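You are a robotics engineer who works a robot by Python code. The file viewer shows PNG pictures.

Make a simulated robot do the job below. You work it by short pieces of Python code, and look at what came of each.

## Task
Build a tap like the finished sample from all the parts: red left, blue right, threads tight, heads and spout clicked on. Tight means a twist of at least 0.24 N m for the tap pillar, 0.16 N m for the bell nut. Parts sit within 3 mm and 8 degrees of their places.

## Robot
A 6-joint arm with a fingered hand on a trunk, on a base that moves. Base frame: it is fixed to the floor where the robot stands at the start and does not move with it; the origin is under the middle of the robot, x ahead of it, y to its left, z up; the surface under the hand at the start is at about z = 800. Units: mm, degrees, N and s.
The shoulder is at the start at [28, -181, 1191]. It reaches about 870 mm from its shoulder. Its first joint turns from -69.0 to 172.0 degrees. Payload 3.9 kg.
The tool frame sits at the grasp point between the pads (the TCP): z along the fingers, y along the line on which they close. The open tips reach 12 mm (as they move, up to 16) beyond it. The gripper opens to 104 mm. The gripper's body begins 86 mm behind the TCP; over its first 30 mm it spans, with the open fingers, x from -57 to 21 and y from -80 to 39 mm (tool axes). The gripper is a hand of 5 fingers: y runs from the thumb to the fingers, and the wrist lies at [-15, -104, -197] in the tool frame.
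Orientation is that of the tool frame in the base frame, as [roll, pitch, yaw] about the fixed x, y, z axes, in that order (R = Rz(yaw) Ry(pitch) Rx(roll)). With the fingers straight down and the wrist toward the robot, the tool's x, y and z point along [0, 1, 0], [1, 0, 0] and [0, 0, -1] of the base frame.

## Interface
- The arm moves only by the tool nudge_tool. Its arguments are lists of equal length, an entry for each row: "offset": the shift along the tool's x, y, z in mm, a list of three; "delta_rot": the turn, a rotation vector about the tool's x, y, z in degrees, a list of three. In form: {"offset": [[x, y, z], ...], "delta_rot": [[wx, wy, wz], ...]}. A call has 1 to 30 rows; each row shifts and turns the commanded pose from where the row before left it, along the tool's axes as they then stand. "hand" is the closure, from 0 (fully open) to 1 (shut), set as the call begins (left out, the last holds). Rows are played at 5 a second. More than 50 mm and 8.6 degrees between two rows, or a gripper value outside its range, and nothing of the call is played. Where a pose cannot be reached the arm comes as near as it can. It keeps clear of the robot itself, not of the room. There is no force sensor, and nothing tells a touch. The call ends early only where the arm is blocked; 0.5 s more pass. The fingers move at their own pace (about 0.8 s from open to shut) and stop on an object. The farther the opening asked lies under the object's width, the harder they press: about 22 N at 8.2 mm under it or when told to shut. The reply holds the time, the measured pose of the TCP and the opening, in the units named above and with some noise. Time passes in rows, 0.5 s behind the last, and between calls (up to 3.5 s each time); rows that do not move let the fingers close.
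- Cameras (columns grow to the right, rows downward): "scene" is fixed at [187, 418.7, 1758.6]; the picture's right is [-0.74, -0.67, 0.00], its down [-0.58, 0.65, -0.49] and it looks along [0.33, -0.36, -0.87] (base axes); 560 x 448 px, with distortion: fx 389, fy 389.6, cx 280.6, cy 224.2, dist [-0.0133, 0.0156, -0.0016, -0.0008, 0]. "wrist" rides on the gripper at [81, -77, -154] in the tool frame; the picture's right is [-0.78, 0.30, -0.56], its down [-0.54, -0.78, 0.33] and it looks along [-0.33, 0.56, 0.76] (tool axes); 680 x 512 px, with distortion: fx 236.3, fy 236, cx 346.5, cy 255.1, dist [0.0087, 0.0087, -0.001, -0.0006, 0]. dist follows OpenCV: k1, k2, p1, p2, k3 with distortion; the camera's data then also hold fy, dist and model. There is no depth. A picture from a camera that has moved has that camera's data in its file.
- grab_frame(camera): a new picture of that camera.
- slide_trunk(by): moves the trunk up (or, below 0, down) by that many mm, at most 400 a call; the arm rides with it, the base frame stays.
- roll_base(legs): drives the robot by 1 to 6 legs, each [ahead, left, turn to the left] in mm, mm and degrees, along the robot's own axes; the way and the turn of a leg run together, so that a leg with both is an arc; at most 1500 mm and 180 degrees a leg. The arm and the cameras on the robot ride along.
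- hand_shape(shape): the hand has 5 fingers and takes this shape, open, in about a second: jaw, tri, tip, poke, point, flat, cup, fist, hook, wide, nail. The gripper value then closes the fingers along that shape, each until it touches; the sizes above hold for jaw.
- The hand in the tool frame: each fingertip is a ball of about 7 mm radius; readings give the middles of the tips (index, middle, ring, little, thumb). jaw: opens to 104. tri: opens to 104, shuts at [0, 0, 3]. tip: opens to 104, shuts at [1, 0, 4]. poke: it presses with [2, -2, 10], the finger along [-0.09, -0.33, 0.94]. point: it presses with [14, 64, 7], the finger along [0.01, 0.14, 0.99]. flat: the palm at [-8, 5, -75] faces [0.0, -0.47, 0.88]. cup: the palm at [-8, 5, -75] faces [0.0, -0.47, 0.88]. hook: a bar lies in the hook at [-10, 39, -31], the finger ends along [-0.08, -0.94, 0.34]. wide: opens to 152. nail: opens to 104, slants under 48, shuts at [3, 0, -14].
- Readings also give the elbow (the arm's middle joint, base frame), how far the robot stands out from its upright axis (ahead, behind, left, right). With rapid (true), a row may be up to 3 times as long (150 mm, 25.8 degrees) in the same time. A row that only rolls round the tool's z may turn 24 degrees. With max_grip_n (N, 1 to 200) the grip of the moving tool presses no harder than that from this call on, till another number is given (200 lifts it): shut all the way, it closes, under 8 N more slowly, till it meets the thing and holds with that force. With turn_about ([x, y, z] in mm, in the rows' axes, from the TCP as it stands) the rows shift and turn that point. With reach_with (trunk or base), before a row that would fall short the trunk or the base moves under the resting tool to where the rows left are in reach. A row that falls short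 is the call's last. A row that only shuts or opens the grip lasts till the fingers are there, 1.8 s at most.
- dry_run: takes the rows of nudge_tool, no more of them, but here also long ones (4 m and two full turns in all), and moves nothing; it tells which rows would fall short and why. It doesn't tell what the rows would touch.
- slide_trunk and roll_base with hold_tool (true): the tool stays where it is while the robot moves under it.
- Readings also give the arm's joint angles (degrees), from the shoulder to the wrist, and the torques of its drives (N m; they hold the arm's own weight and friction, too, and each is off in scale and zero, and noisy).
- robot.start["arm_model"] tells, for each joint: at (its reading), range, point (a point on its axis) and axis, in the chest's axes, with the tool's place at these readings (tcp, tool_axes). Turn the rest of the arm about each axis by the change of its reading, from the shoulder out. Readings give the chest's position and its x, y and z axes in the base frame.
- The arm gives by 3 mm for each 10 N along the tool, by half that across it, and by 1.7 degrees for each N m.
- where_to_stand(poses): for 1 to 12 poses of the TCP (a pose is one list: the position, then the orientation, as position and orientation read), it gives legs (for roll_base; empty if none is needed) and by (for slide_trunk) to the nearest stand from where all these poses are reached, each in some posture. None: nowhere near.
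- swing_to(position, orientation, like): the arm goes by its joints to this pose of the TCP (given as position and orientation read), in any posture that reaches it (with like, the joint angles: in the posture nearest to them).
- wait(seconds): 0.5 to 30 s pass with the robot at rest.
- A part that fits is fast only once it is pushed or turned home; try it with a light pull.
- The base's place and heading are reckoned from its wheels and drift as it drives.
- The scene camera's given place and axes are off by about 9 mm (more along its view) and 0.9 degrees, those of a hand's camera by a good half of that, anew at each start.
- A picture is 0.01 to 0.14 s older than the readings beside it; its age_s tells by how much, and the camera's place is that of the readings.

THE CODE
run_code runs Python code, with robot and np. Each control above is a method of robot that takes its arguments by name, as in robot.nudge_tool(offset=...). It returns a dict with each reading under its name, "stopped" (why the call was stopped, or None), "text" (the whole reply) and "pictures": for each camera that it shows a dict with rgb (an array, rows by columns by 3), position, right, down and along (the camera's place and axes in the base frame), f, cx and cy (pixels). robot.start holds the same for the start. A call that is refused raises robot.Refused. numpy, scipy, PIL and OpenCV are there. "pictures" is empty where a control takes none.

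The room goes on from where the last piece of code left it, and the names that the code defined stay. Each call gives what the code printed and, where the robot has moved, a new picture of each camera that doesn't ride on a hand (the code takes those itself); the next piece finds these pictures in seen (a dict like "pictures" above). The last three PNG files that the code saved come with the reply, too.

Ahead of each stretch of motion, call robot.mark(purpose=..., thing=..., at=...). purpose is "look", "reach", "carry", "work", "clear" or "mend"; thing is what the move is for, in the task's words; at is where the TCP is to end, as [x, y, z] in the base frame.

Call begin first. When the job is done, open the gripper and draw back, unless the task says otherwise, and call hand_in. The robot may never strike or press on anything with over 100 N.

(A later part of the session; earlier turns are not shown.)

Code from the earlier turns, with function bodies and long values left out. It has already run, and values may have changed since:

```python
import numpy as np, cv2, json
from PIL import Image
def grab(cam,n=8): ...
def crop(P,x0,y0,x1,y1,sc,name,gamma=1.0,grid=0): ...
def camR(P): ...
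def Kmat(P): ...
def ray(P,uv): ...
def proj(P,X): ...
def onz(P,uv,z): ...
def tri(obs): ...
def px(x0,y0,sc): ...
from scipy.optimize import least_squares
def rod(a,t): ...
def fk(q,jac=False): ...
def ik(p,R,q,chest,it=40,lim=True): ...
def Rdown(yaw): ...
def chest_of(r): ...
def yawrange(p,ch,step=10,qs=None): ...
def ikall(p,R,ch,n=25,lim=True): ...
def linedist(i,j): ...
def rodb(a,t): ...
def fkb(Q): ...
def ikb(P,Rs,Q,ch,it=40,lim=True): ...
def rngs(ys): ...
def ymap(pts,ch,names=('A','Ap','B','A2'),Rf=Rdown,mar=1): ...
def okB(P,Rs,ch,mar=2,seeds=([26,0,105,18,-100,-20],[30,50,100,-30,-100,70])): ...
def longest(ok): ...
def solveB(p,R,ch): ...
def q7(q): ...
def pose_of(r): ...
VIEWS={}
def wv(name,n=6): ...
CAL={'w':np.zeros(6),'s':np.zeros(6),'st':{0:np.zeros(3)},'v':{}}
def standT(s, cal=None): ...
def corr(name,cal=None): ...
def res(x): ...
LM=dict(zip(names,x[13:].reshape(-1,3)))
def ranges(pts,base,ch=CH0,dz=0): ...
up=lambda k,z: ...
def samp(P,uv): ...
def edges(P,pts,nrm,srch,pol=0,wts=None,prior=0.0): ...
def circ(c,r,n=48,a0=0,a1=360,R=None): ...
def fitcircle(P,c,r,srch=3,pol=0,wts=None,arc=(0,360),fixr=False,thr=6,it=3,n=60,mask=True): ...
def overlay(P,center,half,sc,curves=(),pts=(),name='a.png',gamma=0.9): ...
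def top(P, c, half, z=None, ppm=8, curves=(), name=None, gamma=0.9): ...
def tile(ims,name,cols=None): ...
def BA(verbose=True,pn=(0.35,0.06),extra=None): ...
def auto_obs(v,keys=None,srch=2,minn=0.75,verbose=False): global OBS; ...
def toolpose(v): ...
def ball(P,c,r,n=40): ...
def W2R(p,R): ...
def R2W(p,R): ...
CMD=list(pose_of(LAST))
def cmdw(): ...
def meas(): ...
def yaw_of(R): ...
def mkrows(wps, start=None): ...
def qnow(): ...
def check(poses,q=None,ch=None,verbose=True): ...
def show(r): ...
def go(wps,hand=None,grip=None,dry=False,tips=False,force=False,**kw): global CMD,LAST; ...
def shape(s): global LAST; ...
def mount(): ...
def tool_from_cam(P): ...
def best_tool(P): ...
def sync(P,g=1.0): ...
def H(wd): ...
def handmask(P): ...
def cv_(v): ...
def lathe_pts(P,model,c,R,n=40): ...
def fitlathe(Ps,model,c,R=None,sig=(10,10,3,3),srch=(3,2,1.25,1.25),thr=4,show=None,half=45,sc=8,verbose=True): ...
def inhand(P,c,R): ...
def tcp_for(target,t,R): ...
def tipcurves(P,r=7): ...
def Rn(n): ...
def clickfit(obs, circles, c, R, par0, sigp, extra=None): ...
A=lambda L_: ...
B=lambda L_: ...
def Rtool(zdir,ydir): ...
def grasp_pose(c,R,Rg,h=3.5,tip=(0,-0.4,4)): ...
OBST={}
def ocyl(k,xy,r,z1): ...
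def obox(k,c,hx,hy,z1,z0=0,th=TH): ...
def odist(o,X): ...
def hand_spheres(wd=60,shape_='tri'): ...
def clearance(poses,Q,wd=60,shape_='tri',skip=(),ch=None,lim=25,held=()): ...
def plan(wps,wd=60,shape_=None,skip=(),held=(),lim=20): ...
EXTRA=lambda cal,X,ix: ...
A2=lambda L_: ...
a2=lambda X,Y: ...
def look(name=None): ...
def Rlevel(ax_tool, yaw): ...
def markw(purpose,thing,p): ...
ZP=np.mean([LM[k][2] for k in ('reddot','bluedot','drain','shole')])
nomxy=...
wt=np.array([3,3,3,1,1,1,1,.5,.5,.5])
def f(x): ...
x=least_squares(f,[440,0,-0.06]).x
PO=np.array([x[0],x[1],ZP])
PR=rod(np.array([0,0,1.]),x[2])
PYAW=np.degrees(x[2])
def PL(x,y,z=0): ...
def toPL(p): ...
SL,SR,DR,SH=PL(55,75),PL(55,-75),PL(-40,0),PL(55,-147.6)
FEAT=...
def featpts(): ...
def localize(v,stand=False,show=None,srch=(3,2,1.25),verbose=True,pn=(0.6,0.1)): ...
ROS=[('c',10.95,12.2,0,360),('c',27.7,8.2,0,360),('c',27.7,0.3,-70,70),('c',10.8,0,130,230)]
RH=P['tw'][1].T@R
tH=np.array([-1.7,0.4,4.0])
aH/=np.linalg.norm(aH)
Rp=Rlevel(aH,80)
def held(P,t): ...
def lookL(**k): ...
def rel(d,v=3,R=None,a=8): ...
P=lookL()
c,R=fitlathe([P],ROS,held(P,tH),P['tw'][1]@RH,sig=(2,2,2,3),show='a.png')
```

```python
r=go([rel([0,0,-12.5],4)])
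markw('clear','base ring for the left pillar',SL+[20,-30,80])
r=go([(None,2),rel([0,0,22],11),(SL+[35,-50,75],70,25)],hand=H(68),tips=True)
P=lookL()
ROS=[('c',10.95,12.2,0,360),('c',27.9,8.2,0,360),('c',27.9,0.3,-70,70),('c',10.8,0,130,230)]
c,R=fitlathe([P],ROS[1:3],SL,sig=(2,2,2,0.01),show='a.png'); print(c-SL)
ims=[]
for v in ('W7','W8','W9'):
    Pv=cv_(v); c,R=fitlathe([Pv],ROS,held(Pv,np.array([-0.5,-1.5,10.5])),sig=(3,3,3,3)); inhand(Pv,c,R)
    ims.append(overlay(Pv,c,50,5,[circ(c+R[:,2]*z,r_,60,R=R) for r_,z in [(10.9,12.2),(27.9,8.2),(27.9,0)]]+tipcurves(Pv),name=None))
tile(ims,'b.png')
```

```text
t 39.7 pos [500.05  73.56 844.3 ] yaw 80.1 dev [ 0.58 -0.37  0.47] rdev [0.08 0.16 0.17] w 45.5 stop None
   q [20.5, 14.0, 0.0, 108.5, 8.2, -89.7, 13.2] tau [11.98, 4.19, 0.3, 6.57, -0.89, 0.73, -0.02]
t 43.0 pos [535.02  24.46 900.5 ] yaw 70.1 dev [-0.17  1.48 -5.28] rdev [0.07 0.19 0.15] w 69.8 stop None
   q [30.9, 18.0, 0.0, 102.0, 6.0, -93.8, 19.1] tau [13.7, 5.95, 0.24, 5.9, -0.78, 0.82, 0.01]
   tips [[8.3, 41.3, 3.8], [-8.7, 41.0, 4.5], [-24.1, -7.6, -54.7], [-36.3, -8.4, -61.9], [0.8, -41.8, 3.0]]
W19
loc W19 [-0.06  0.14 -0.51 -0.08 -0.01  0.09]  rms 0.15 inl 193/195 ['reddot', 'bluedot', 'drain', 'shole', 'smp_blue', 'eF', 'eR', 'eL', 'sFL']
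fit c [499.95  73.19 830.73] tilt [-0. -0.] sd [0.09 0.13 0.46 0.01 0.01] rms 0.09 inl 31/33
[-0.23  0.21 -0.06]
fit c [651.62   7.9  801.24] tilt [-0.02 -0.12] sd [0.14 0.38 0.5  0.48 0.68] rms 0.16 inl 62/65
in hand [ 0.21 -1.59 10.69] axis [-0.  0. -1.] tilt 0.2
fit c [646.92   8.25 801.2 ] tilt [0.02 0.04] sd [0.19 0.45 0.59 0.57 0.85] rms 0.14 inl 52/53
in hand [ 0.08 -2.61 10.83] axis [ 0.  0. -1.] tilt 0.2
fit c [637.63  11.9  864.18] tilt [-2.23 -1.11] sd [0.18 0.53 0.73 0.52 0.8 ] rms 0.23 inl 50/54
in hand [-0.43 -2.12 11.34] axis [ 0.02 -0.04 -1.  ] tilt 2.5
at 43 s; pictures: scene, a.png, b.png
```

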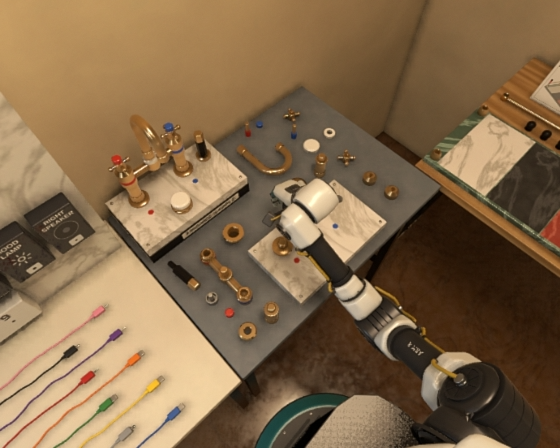

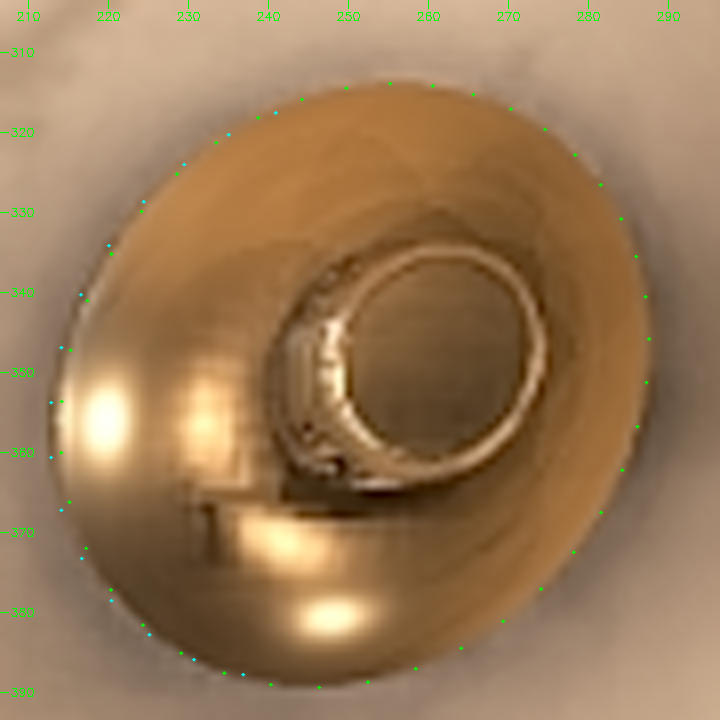

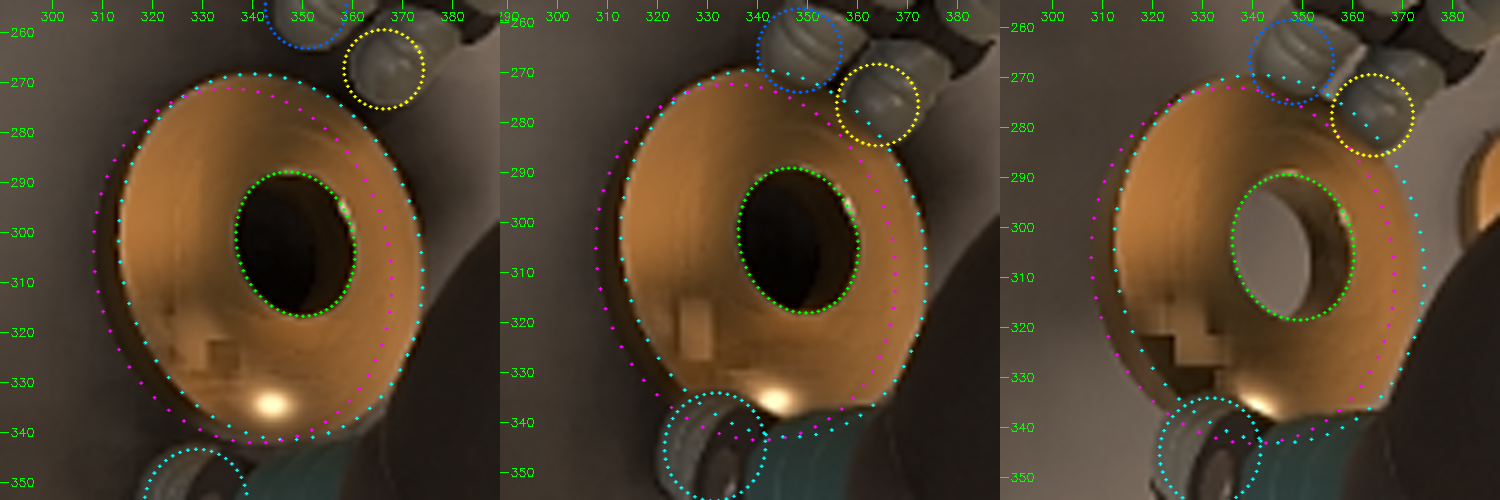

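```python
ZT=800.8
for v in ('W0','W1'): c,R=fitlathe([cv_(v)],ROS,[612.9,-117.9,ZT],sig=(3,3,0.01,0.01))
cR2=np.array([613.2,-117.8,ZT])
OBST['plate']=('b',PL(10,-20)[:2],(100,170),831,0,np.radians(PYAW)); ocyl('spoutarc',(688,-137),16,824); ocyl('pil1',LM['pil1'],20,886)
for yw in (20,35,50,70,85):
    print(yw); plan([(cR2+[0,0,90],yw,50),(cR2+[0,0,12],yw,20)],66,skip=('ros2','table'))
tile([overlay(cv_(v),np.r_[LM['pil1'][:2],845],40,8,name=None) for v in ('W1','W3')],'a.png')
```

```text
fit c [ 613.44 -118.01  800.8 ] tilt [ 0. -0.] sd [0.19 0.17 0.01 0.01 0.01] rms 0.11 inl 67/68
fit c [ 613.28 -118.08  800.8 ] tilt [ 0. -0.] sd [0.15 0.13 0.01 0.01 0.01] rms 0.21 inl 62/65
20
model q min [ 33.  17.  31. -23. -92.  24.] max [ 59.  19.  96.   3. -66.  64.] bad []
clear pil1/curl 14@10, pil1/fing 17@8, pil1/body 18@10
11 rows
35
model q min [ 34.  19.  43. -13. -91.  24.] max [ 54.  21.  95.   4. -65.  47.] bad []
clear pil1/curl 3@8, pil1/body 11@8
9 rows
50
model q min [ 34.  21.  49.  -2. -90.  22.] max [ 51.  24.  93.   6. -62.  29.] bad []
clear pil1/curl 0@7, pil1/body 7@7, spoutarc/fing 13@7, spoutarc/tip 16@6
8 rows
70
model q min [ 34.  23.  51.  11. -89.   5.] max [ 50.  28.  94.  17. -60.  18.] bad []
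clear pil1/curl 8@7, pil1/body 8@7, spoutarc/fing 10@7, spoutarc/tip 14@7, plate/thumb 20@7
8 rows
85
model q min [ 34.  24.  47.  14. -88. -16.] max [ 52.  31.  94.  29. -61.  15.] bad []
clear spoutarc/fing 10@7, pil1/curl 12@6, spoutarc/tip 13@7, pil1/body 14@7, plate/thumb 18@7
8 rows
at 43 s; pictures: a.png
```

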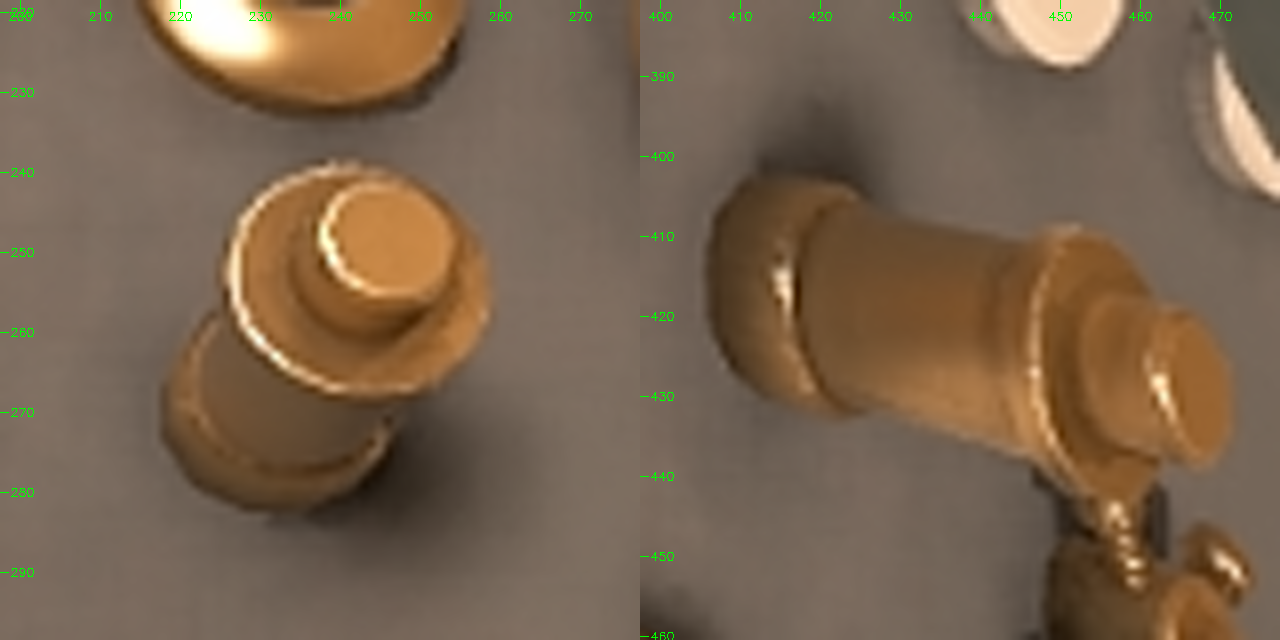

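```python
def fitshape(Ps,modelf,par0,sigp,c,sig=(3,3,0.3),srch=(2.5,1.5,1.25,1.25),show=None,half=40,sc=8,thr=4,R=np.eye(3)):
    c0=np.array(c,float); x=np.r_[np.zeros(3),par0]; sg=np.r_[sig,sigp]; xp=x.copy()
    for s in srch:
        c=c0+x[:3]; model=modelf(x[3:]); data=[]
        for P in Ps:
            for j,(X,T,O,col) in enumerate(lathe_pts(P,model,c,R)):
                Xw=c+X@R.T; uv=proj(P,Xw); tg=proj(P,Xw+0.1*T@R.T)-uv
                nr=np.c_[tg[:,1],-tg[:,0]];nr/=np.linalg.norm(nr,axis=1)[:,None]
                e,st=edges(P,uv,nr,s,prior=0.5); ok=st>thr
                if P.get('mask') is not None: ok&=P['mask'][np.clip(uv[:,1].astype(int),0,511),np.clip(uv[:,0].astype(int),0,679)]==0
                data.append((P,j,O[ok],X[ok,2],e[ok],nr[ok]))
        def rs(x):
            m=modelf(x[3:]); out=[]
            for P,j,O,z,e,nr in data:
                if len(O)==0: continue
                X=O*m[j][1]; X[:,2]=m[j][2] if m[j][0]=='c' else z
                out.append(((proj(P,c0+x[:3]+X@R.T)-e)*nr).sum(1))
            return np.concatenate(out)
        def f(x):
            r=rs(x)/0.3; return np.r_[np.sign(r)*np.sqrt(np.log1p(r*r))*0.7,(x-xp)/sg]
        so=least_squares(f,x); x=so.x
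    r=rs(x); c=c0+x[:3]; print('shape c',c,'par',x[3:],'sd',np.sqrt(np.diag(np.linalg.inv(so.jac.T@so.jac))),'rms %.2f inl %d/%d'%(np.median(np.abs(r))*1.48,(np.abs(r)<.5).sum(),len(r)))
    model=modelf(x[3:])
    if show:
        zz=np.mean([f[2] for f in model])
        tile([overlay(P,c+R@[0,0,zz],half,sc,[c+X@R.T for X,_,_,_ in lathe_pts(P,model,c,R)],name=None,gamma=0.8) for P in Ps],show,min(len(Ps),2))
    return c,x[3:]
pilf=lambda p:[('c',p[0],0,-85,85),('c',p[1],p[2],-85,85),('s',p[1],24,50,(1,-1)),('c',p[3],p[4],-120,120),('c',p[5],p[4],-85,85),('c',p[6],p[7],0,360),('s',p[0],2,15,(1,-1))]
print(LM['pil1'])
cP1,pp=fitshape([cv_(v) for v in ('W0','W1','W3')],pilf,[18,15,18,18,70,10,9,84.5],[2]*8,np.r_[LM['pil1'][:2],ZT],show='a.png')
```

```text
[ 596.53 -201.04  885.31]
shape c [ 596.36 -201.5   800.83] par [17.84 14.7  17.54 17.87 68.94 10.21  8.86 85.  ] sd [0.07 0.08 0.22 0.11 0.11 0.38 0.13 0.31 0.17 0.09 0.29] rms 0.26 inl 249/279
at 43 s; pictures: a.png
```

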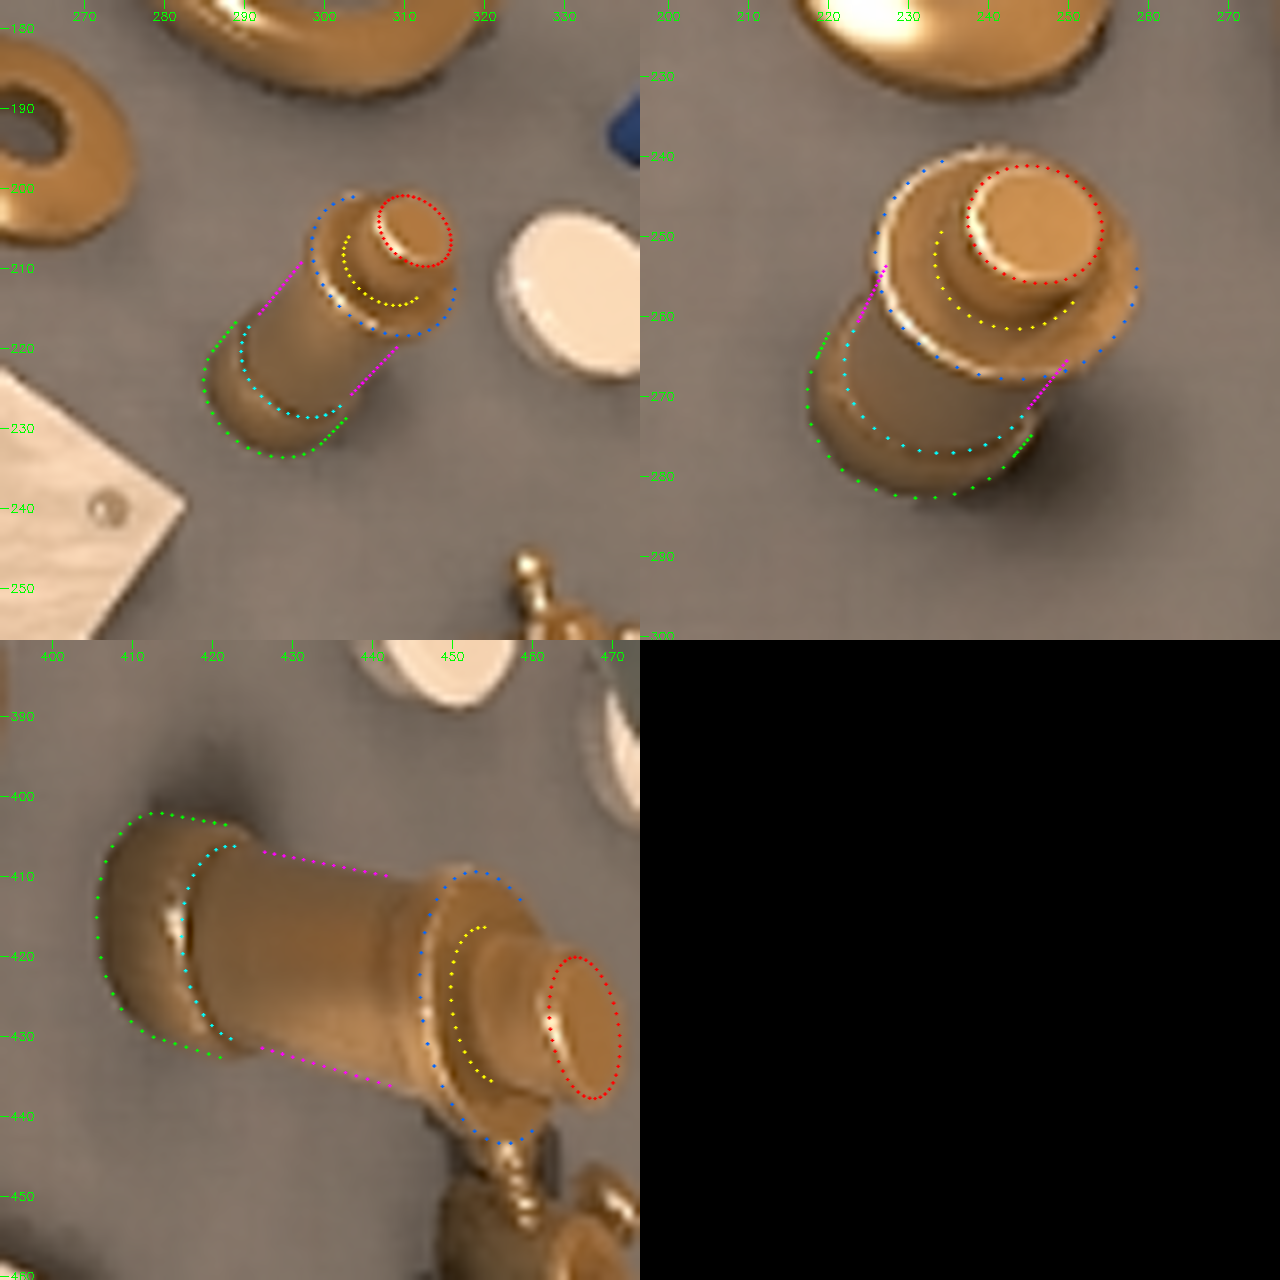

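```python
PIL=pilf([17.9,14.7,17.5,17.9,69,10.2,8.9,85])
yw=55; pg=tcp_for(cP1+[0,0,40],np.array([0,-0.5,4.]),yw)
wps=[((575,-120,925),60,35),(pg+[0,0,68],yw,25),(pg+[0,0,50],yw,18)]
plan(wps+[(pg,yw,15)],58,skip=('pil1',))
markw('reach','tap pillar',pg)
r=go(wps,hand=H(58),grip=200,tips=True)
P=lookL(); c,R=fitlathe([P],PIL,cP1,sig=(3,3,0.3,0.01),show='a.png',half=50); inhand(P,c,R)
```

```text
model q min [ 33.  22.  39.   9. -92.  14.] max [ 57.  33.  98.  14. -58.  21.] bad []
clear 
14 rows
t 46.3 pos [ 596.91 -203.8   895.  ] yaw 55.2 dev [ 0.14 -2.01  0.17] rdev [0.2  0.11 0.25] w 57.3 stop None
   q [56.0, 32.3, 0.0, 48.1, 11.1, -67.8, 14.0] tau [17.27, 8.48, 0.31, 6.44, -0.87, 0.68, -0.02]
   tips [[8.1, 36.1, 3.8], [-8.9, 35.3, 4.0], [-24.1, -7.6, -54.7], [-36.1, -8.3, -61.3], [0.3, -36.8, 3.2]]
W20
loc W20 [ 0.15  0.15 -0.05 -0.02  0.01 -0.01]  rms 0.19 inl 14/19 ['eR']
fit c [ 599.52 -202.22  800.81] tilt [ 0. -0.] sd [0.08 0.17 0.26 0.01 0.01] rms 0.27 inl 78/93
in hand [ 0.48  0.01 95.41] axis [ 0. -0. -1.] tilt 0.2
at 46 s; pictures: scene, a.png
```

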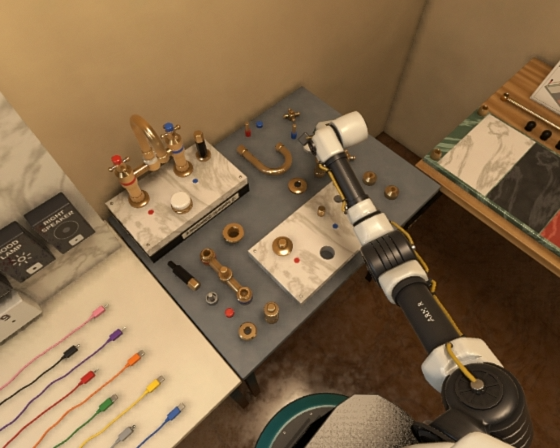

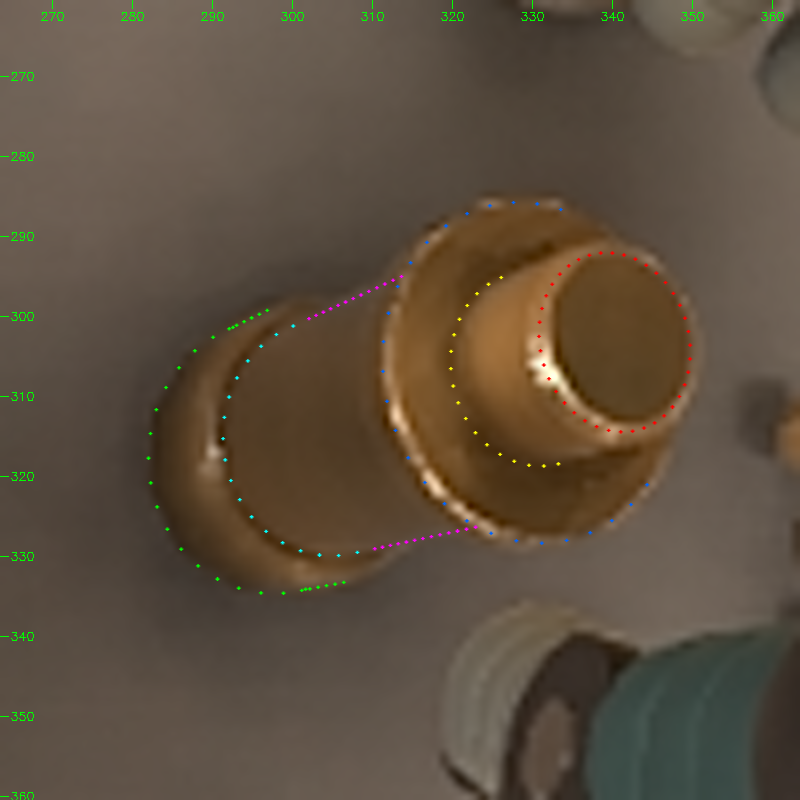

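```python
r=go([rel([0.3,0.5,-40],16),rel([0.3,0.5,-51],8)])
P=look(); c,R=fitlathe([P],PIL,held(P,np.array([0,0,44.])),sig=(3,3,3,0.01)); inhand(P,c,R)
r=go([(None,4)],hand=1,tips=True)
P=look(); c,R=fitlathe([P],PIL,held(P,np.array([0,0,44.])),sig=(3,3,3,2),show='a.png',half=50); t,ax=inhand(P,c,R)
```

```text
t 47.6 pos [ 598.52 -201.51  843.7 ] yaw 55.2 dev [ 1.45 -0.21 -0.13] rdev [0.25 0.19 0.25] w 57.3 stop None
   q [54.6, 30.8, 0.0, 41.3, 10.6, -59.8, 14.1] tau [17.32, 8.52, 0.25, 6.8, -0.9, 0.68, 0.0]
W21
fit c [ 596.94 -201.61  801.29] tilt [-0.  0.] sd [0.09 0.28 0.37 0.01 0.01] rms 0.27 inl 50/55
in hand [ 0.4  -0.63 41.79] axis [ 0.   -0.01 -1.  ] tilt 0.4
t 50.1 pos [ 598.82 -201.81  843.5 ] yaw 55.2 dev [ 1.74 -0.51 -0.33] rdev [0.25 0.19 0.25] w 21.2 stop None
   q [54.8, 30.8, 0.0, 40.9, 10.5, -59.6, 14.0] tau [17.75, 7.81, 0.34, 6.93, -0.94, 0.87, -0.01]
   tips [[11.0, 15.4, 3.3], [-8.8, 15.9, 3.9], [-24.7, -7.1, -62.8], [-35.2, -7.2, -67.9], [-0.3, -21.5, 3.3]]
W22
fit c [ 596.51 -202.13  799.59] tilt [0.5  1.24] sd [0.17 0.3  0.64 0.27 0.2 ] rms 0.35 inl 41/49
in hand [-0.26 -1.24 43.31] axis [ 0.01  0.02 -1.  ] tilt 1.1
at 50 s; pictures: scene, a.png
```

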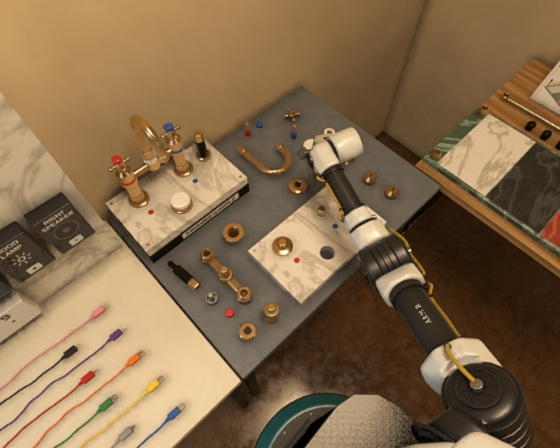

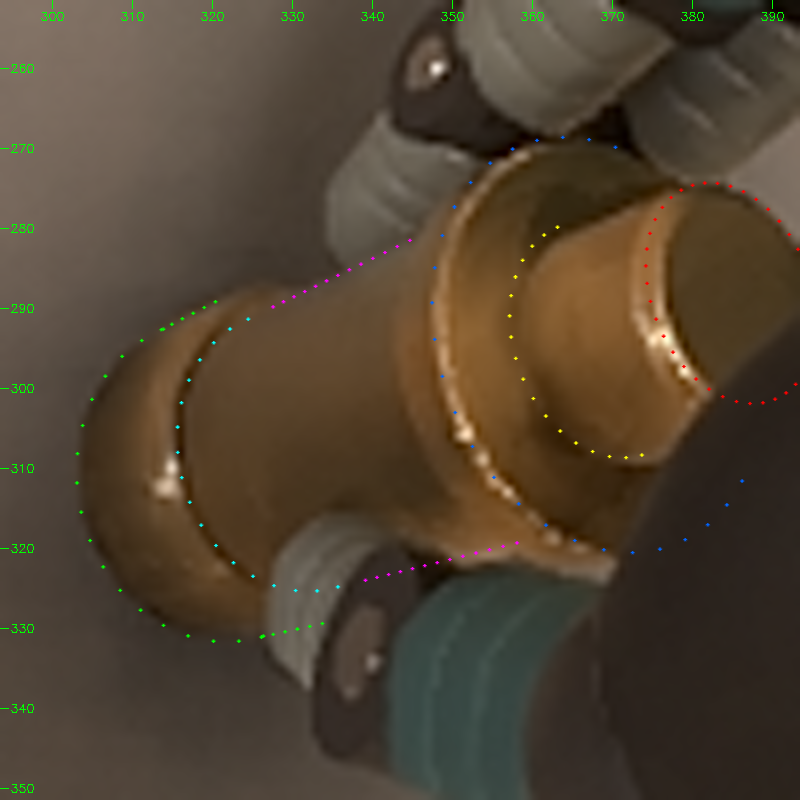

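```python
tH=np.array([0.1,-1.2,42.6]); RH=P['tw'][1].T@R
p0=cmdw()[0]
pt=tcp_for(SL+[0,0,52],tH,155)
wps=[(p0+[0,0,25],55,12),(p0+[-12,20,72],62,25),((545,-40,935),115,30,8.4),(pt,155,30,8.4)]
heldP=[(0,0,z,18,'HELD') for z in (25,0,-25)]
ocyl('rosL',SL,28,843); ocyl('studL',SL,10,858); ocyl('studR',SR,10,858); del OBST['pil1']
plan(wps+[(tcp_for(SL+[0,0,20],tH,155),155),(tcp_for(SL+[0,0,15],tH,85),85),(tcp_for(SL+[0,0,12],tH,10),10)],30,held=heldP,skip=('table',))
markw('carry','tap pillar',tcp_for(SL+[0,0,20],tH,155))
r=go(wps,tips=True)
P=lookL(); c,R=fitlathe([P],PIL,held(P,tH),P['tw'][1]@RH,sig=(2,2,1,2),show='a.png',half=55); t,ax=inhand(P,c,R); print(c-SL)
```

```text
model q min [  23.   -3.   43.  -42. -108.  -48.] max [ 54.  40. 113.  68. -61.  64.] bad []
clear studL/HELD -16@38, rosL/HELD -1@38, plate/HELD 11@38, studL/tip 18@38
39 rows
t 54.8 pos [501.35  74.85 926.6 ] yaw 154.9 dev [0.57 0.83 1.22] rdev [-0.1   0.27 -0.05] w 19.8 stop None
   q [38.4, 31.9, 0.0, 96.3, 67.3, -106.6, -44.1] tau [16.07, 7.21, 0.26, 5.05, -0.05, 0.56, -0.06]
   tips [[8.2, 16.2, 3.7], [-9.3, 16.0, 2.9], [-25.2, -4.7, -64.8], [-37.2, -6.5, -70.5], [0.0, -20.4, 2.4]]
W23
loc W23 [ 0.97 -1.31 -0.7   0.04  0.08  0.01]  rms 0.15 inl 138/141 ['reddot', 'drain', 'eF', 'eN', 'eL', 'sFL', 'sNL']
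fit c [501.42  73.87 882.68] tilt [ 0.31 -0.41] sd [0.28 0.16 0.6  0.17 0.25] rms 0.35 inl 49/55
in hand [-0.62 -0.78 42.8 ] axis [ 0.01  0.01 -1.  ] tilt 0.9
[ 1.24  0.89 51.9 ]
at 55 s; pictures: scene, a.png
```

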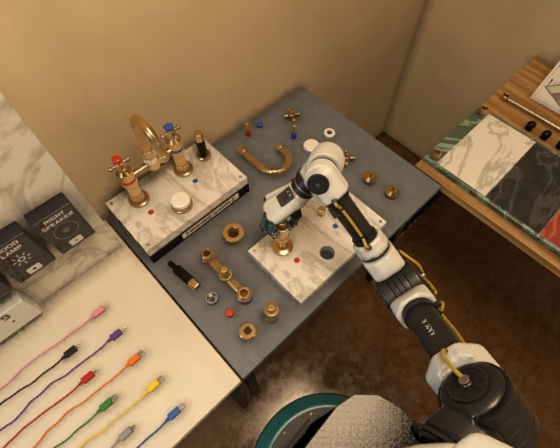

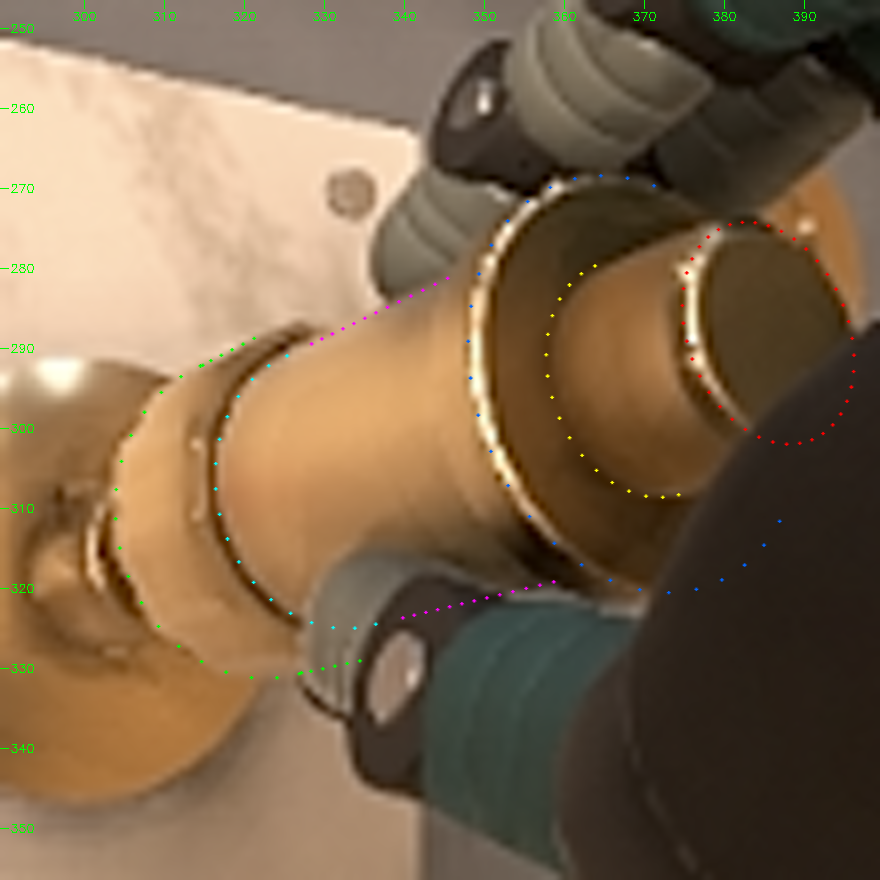

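```python
tH=np.array([-0.5,-0.8,42.7]); RH=P['tw'][1].T@R
def aim(P,target,t,R=None,v=6,a=8):
    # command that brings the held point (t, tool frame) from where the picture shows it to the target
    pc,Rc=cmdw(); pm,Rm=P['tw']; Rn_=Rc if R is None else (Rdown(R) if np.isscalar(R) else R)
    Rexp=Rn_@Rc.T@Rm
    return (np.array(target)-Rexp@t+(pc-pm),Rn_,v,a)
r=go([aim(P,SL+[0,0,31],tH,v=8)])
P=lookL(); print(held(P,tH)-SL)
overlay(P,held(P,tH),45,9,[circ(SL+[0,0,12.2],10.9),circ(SL+[0,0,8.2],27.9),circ(held(P,tH),17.9)])
```

```text
t 55.8 pos [499.35  73.86 904.5 ] yaw 154.8 dev [-0.31  0.75  0.11] rdev [-0.1   0.27 -0.15] w 19.8 stop None
   q [36.3, 31.4, 0.0, 95.6, 66.2, -104.7, -46.1] tau [14.89, 7.32, 0.32, 5.71, 0.0, 0.72, -0.04]
W24
loc W24 [ 0.46 -0.18 -0.06 -0.    0.    0.04]  rms 0.16 inl 133/138 ['reddot', 'drain', 'eF', 'eN', 'eL', 'sNL']
[-0.04  0.77 31.29]
at 56 s; pictures: scene, a.png
```

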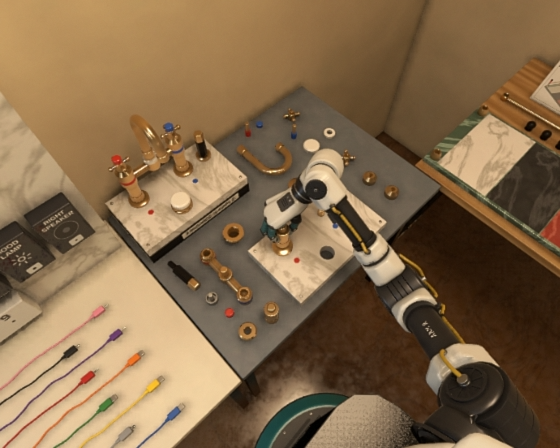

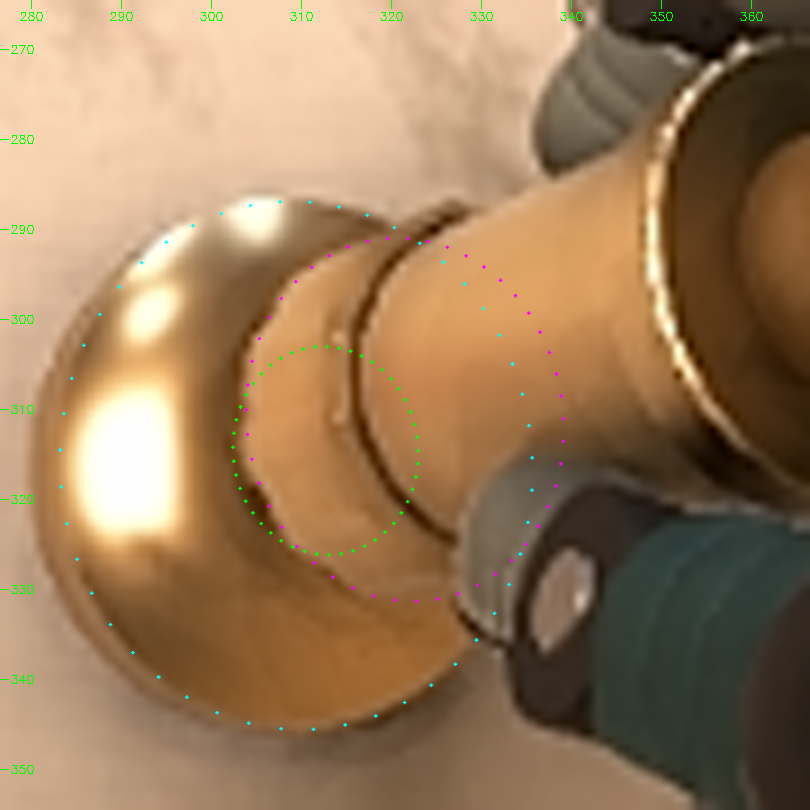

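```python
markw('work','tap pillar',tcp_for(SL+[0,0,12],tH,10))
r=go([rel([0,-0.7,-2],2),rel([0,-0.7,-10],2.7)])
P=lookL(); print(held(P,tH)-SL)
c,R=fitlathe([P],PIL,held(P,tH),P['tw'][1]@RH,sig=(2,2,2,2),show='a.png',half=55); t,ax=inhand(P,c,R); print(c-SL)
```

```text
t 57.2 pos [500.04  71.56 893.  ] yaw 154.9 dev [ 0.38 -0.85 -1.39] rdev [-0.01  0.22 -0.05] w 19.4 stop None
   q [35.7, 31.2, 0.0, 94.5, 65.6, -103.7, -47.5] tau [15.25, 7.91, 0.28, 5.25, -0.07, 0.61, -0.05]
W25
loc W25 [ 0.75 -0.58  0.23  0.01  0.05  0.03]  rms 0.18 inl 136/140 ['reddot', 'drain', 'smp_red', 'eF', 'eN', 'eL', 'sNL']
[ 0.98 -0.94 20.63]
fit c [500.64  72.72 851.45] tilt [0.48 0.7 ] sd [0.24 0.15 0.55 0.16 0.27] rms 0.19 inl 55/57
in hand [ 0.26 -0.41 42.66] axis [-0.    0.01 -1.  ] tilt 0.4
[ 0.45 -0.26 20.67]
at 57 s; pictures: scene, a.png
```

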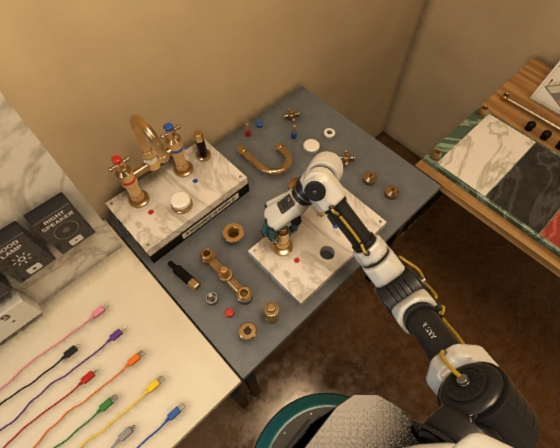

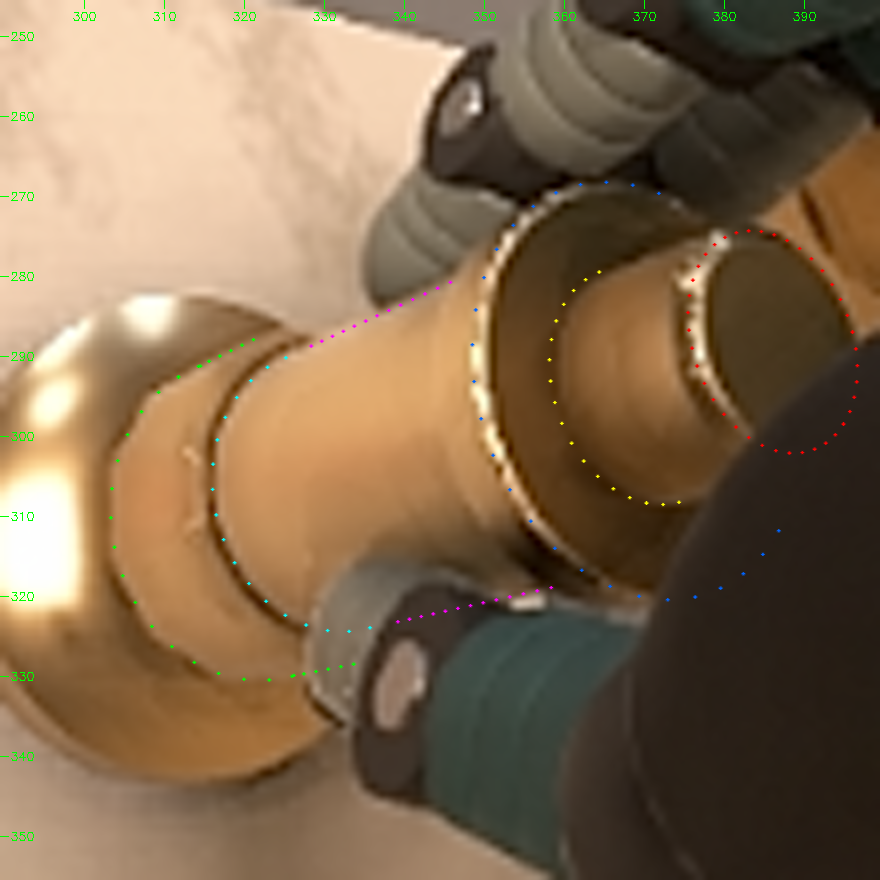

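```python
r=go([rel([-0.5,0.5,-6.5],2.2)])
P=lookL(); print(held(P,tH)-SL)
c,R=fitlathe([P],PIL,held(P,tH),P['tw'][1]@RH,sig=(2,2,2,2),show='a.png',half=55); t,ax=inhand(P,c,R); print(c-SL)
```

```text
t 58.1 pos [499.84  72.06 891.6 ] yaw 154.7 dev [ 0.68 -0.85  3.71] rdev [-0.08 -0.18 -0.25] w 19.4 stop None
   q [35.3, 31.0, 0.0, 94.5, 65.3, -103.2, -47.8] tau [11.31, 5.62, 0.26, 3.18, -0.13, 0.03, -0.09]
W26
loc W26 [ 0.46 -0.51  0.57 -0.01  0.04  0.1 ]  rms 0.16 inl 136/140 ['reddot', 'drain', 'smp_red', 'eF', 'eN', 'eL', 'sNL']
[ 0.64 -0.49 18.82]
fit c [500.77  73.08 850.5 ] tilt [0.61 0.09] sd [0.27 0.16 0.63 0.16 0.3 ] rms 0.14 inl 48/52
in hand [-0.2  -0.29 41.8 ] axis [ 0.01  0.   -1.  ] tilt 0.4
[ 0.58  0.1  19.71]
at 58 s; pictures: scene, a.png
```

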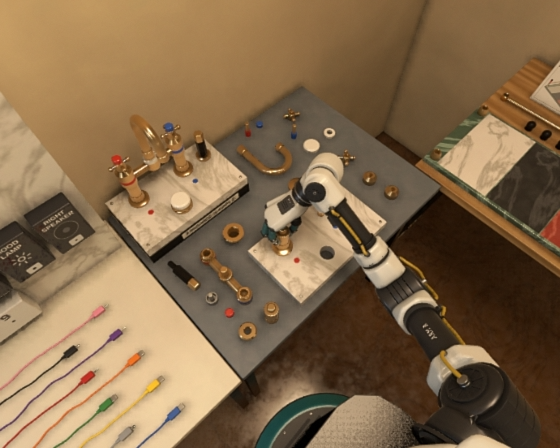

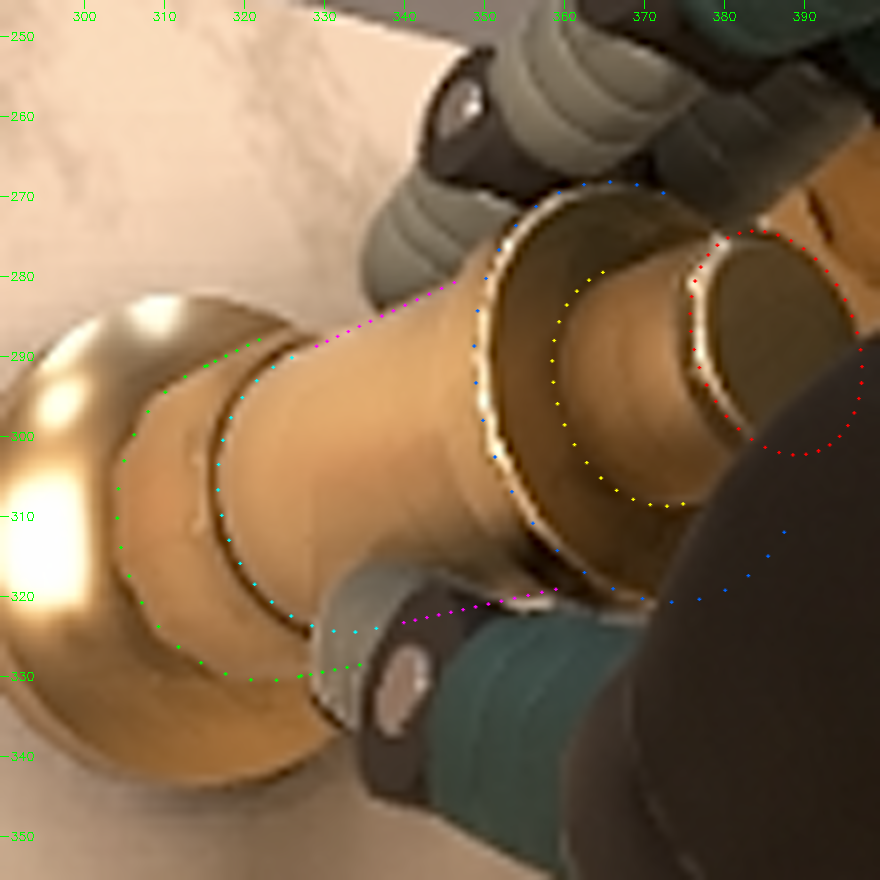

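```python
pc=cmdw()[0]; xy=pc[:2].copy(); print(pc)
r=go([((*xy,889.6),138,30,8.5),((*xy,888.6),75,30,8),((*xy,888.0),12,30,8)],tips=True)
P=lookL(); print(held(P,tH)-SL)
c,R=fitlathe([P],PIL,held(P,tH),P['tw'][1]@RH,sig=(2,2,2,2),show='a.png',half=55); t,ax=inhand(P,c,R); print(c-SL)
```

```text
[499.16  72.91 887.89]
t 62.1 pos [500.14  71.76 891.8 ] yaw 11.9 dev [ 0.98 -1.15  3.8 ] rdev [-0.33  0.13 -0.05] w 19.1 stop None
   q [35.4, -3.4, 0.0, 89.7, -42.3, -107.9, 61.3] tau [13.53, -1.35, 0.32, 3.76, -0.25, 0.19, 0.02]
   tips [[9.2, 15.5, 4.8], [-8.4, 15.8, 3.3], [-25.2, -4.7, -64.8], [-37.2, -6.5, -70.5], [1.2, -20.3, 1.6]]
W27
loc W27 [ 0.07  0.02 -0.93  0.05  0.02 -0.09]  rms 0.14 inl 168/174 ['reddot', 'bluedot', 'shole', 'eF', 'eR', 'eN', 'eL', 'sFL', 'sFR', 'sNL']
[-1.29 -0.23 17.65]
fit c [499.65  72.28 847.97] tilt [ 0.79 -1.56] sd [0.2  0.29 0.72 0.25 0.23] rms 0.25 inl 50/54
in hand [ 0.15 -0.18 43.16] axis [-0.02  0.02 -1.  ] tilt 1.4
[-0.53 -0.7  17.19]
at 62 s; pictures: scene, a.png
```

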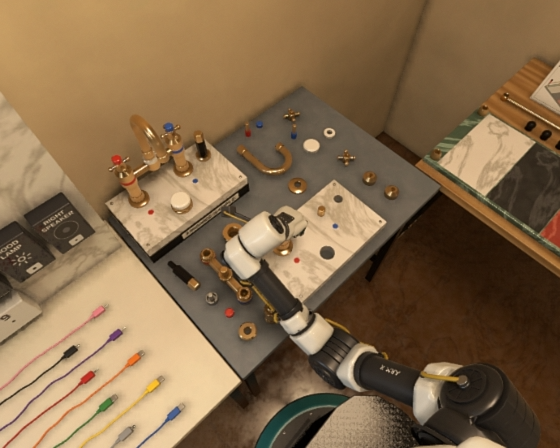

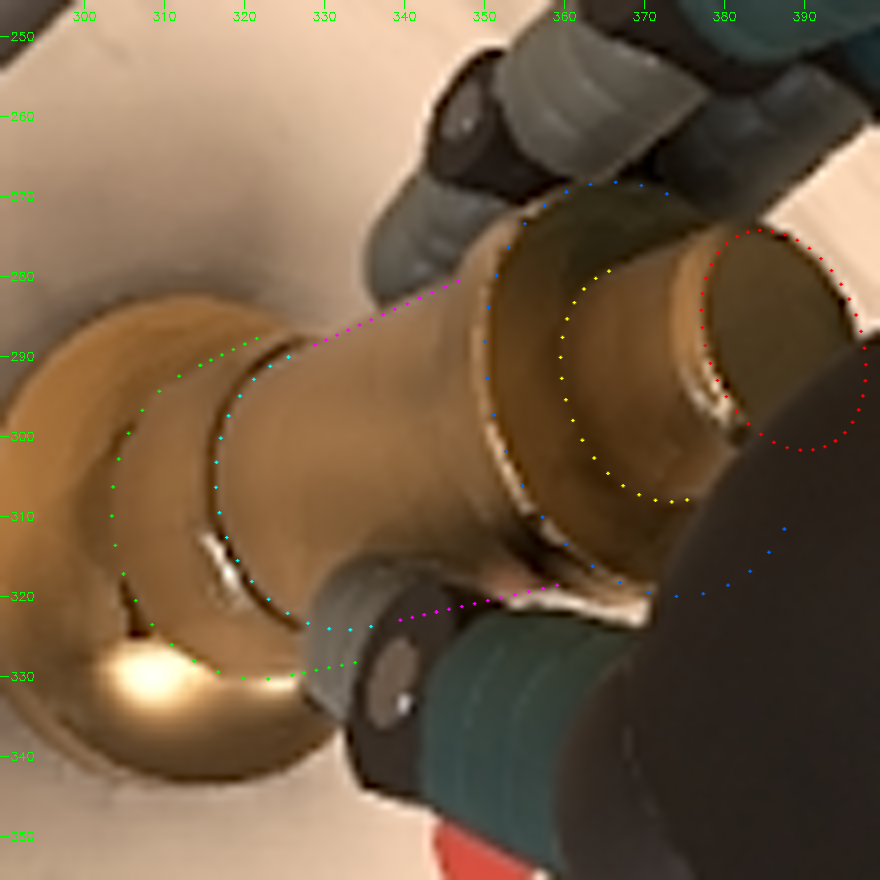

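```python
for y in (0,5,165,170,175,180):
    off,rot,poses=mkrows([((*xy,890),85,30,8),((*xy,890),y,30,8)]); print(y,check(poses,verbose=False)[0][-1].round(), check(poses,verbose=False)[1])
def rollrows(y0,y1,step):
    n=int(np.ceil(abs(y1-y0)/step)); return [(cmdw()[0],y0+(y1-y0)*(i+1)/n,30,step+1) for i in range(n)]
def stroke(xy,z,y0,y1,press=2.0,drop=1.3,openw=50,back=18,grip=None):
    yc=yaw_of(cmdw()[1]); 
    go([((*xy,z),yc,30,8),(None,1)]+[((*xy,z),y,30,back+1) for y in np.linspace(yc,y0,int(np.ceil(abs(y0-yc)/back))+1)[1:]],hand=H(openw))
    ym=(y0+y1)/2
    return go([(None,1),((*xy,z-press),y0-8,30,8.4),((*xy,z-press-drop/2),ym,30,8.4),((*xy,z-press-drop),y1,30,8.4)],hand=1,grip=grip,tips=True)
```

```text
0 [  38.   -3.   84.  -44. -112.   73.] []
5 [  37.   -3.   86.  -43. -110.   68.] []
165 [  39.   30.   88.   67. -109.  -59.] []
170 [  41.   29.   85.   67. -112.  -63.] []
175 [  43.   28.   83.   67. -115.  -68.] []
180 [  45.   27.   80.   66. -115.  -73.] [(21, np.float64(14.0))]
at 62 s; pictures: none, as the robot has not moved
```

```python
def stroke(xy,z,y0,y1,press=2.0,drop=1.3,openw=50,back=18,grip=None):
    yc=yaw_of(cmdw()[1])
    go([(None,1)]+[((*xy,z),y,30,back+1) for y in np.linspace(yc,y0,int(np.ceil(abs(y0-yc)/back))+1)[1:]],hand=H(openw))
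    ym=(y0+y1)/2
    return go([(None,1),((*xy,z-press),y0-8,30,8.4),((*xy,z-press-drop/2),ym,30,8.4),((*xy,z-press-drop),y1,30,8.4)],hand=1,grip=grip,tips=True)
try:
    r=stroke(xy,891.5,168,3)
except robot.Refused as e: print(e)
P=lookL()
c,R=fitlathe([P],PIL,SL+[0,0,16.5],sig=(1,1,2,1),show='a.png',half=55); t,ax=inhand(P,c,R); print(c-SL)
```

```text
row 2 steps farther than a row can; nothing moved
W28
loc W28 [ 0.05  0.01 -0.92  0.05  0.02 -0.08]  rms 0.15 inl 167/174 ['reddot', 'bluedot', 'shole', 'eF', 'eR', 'eN', 'eL', 'sFL', 'sFR', 'sNL']
fit c [499.64  72.52 847.81] tilt [-0.46  0.79] sd [0.24 0.37 0.96 0.28 0.35] rms 0.36 inl 36/45
in hand [ 0.17 -0.46 43.36] axis [ 0.01  0.   -1.  ] tilt 0.6
[-0.54 -0.46 17.02]
at 62 s; pictures: scene, a.png
```

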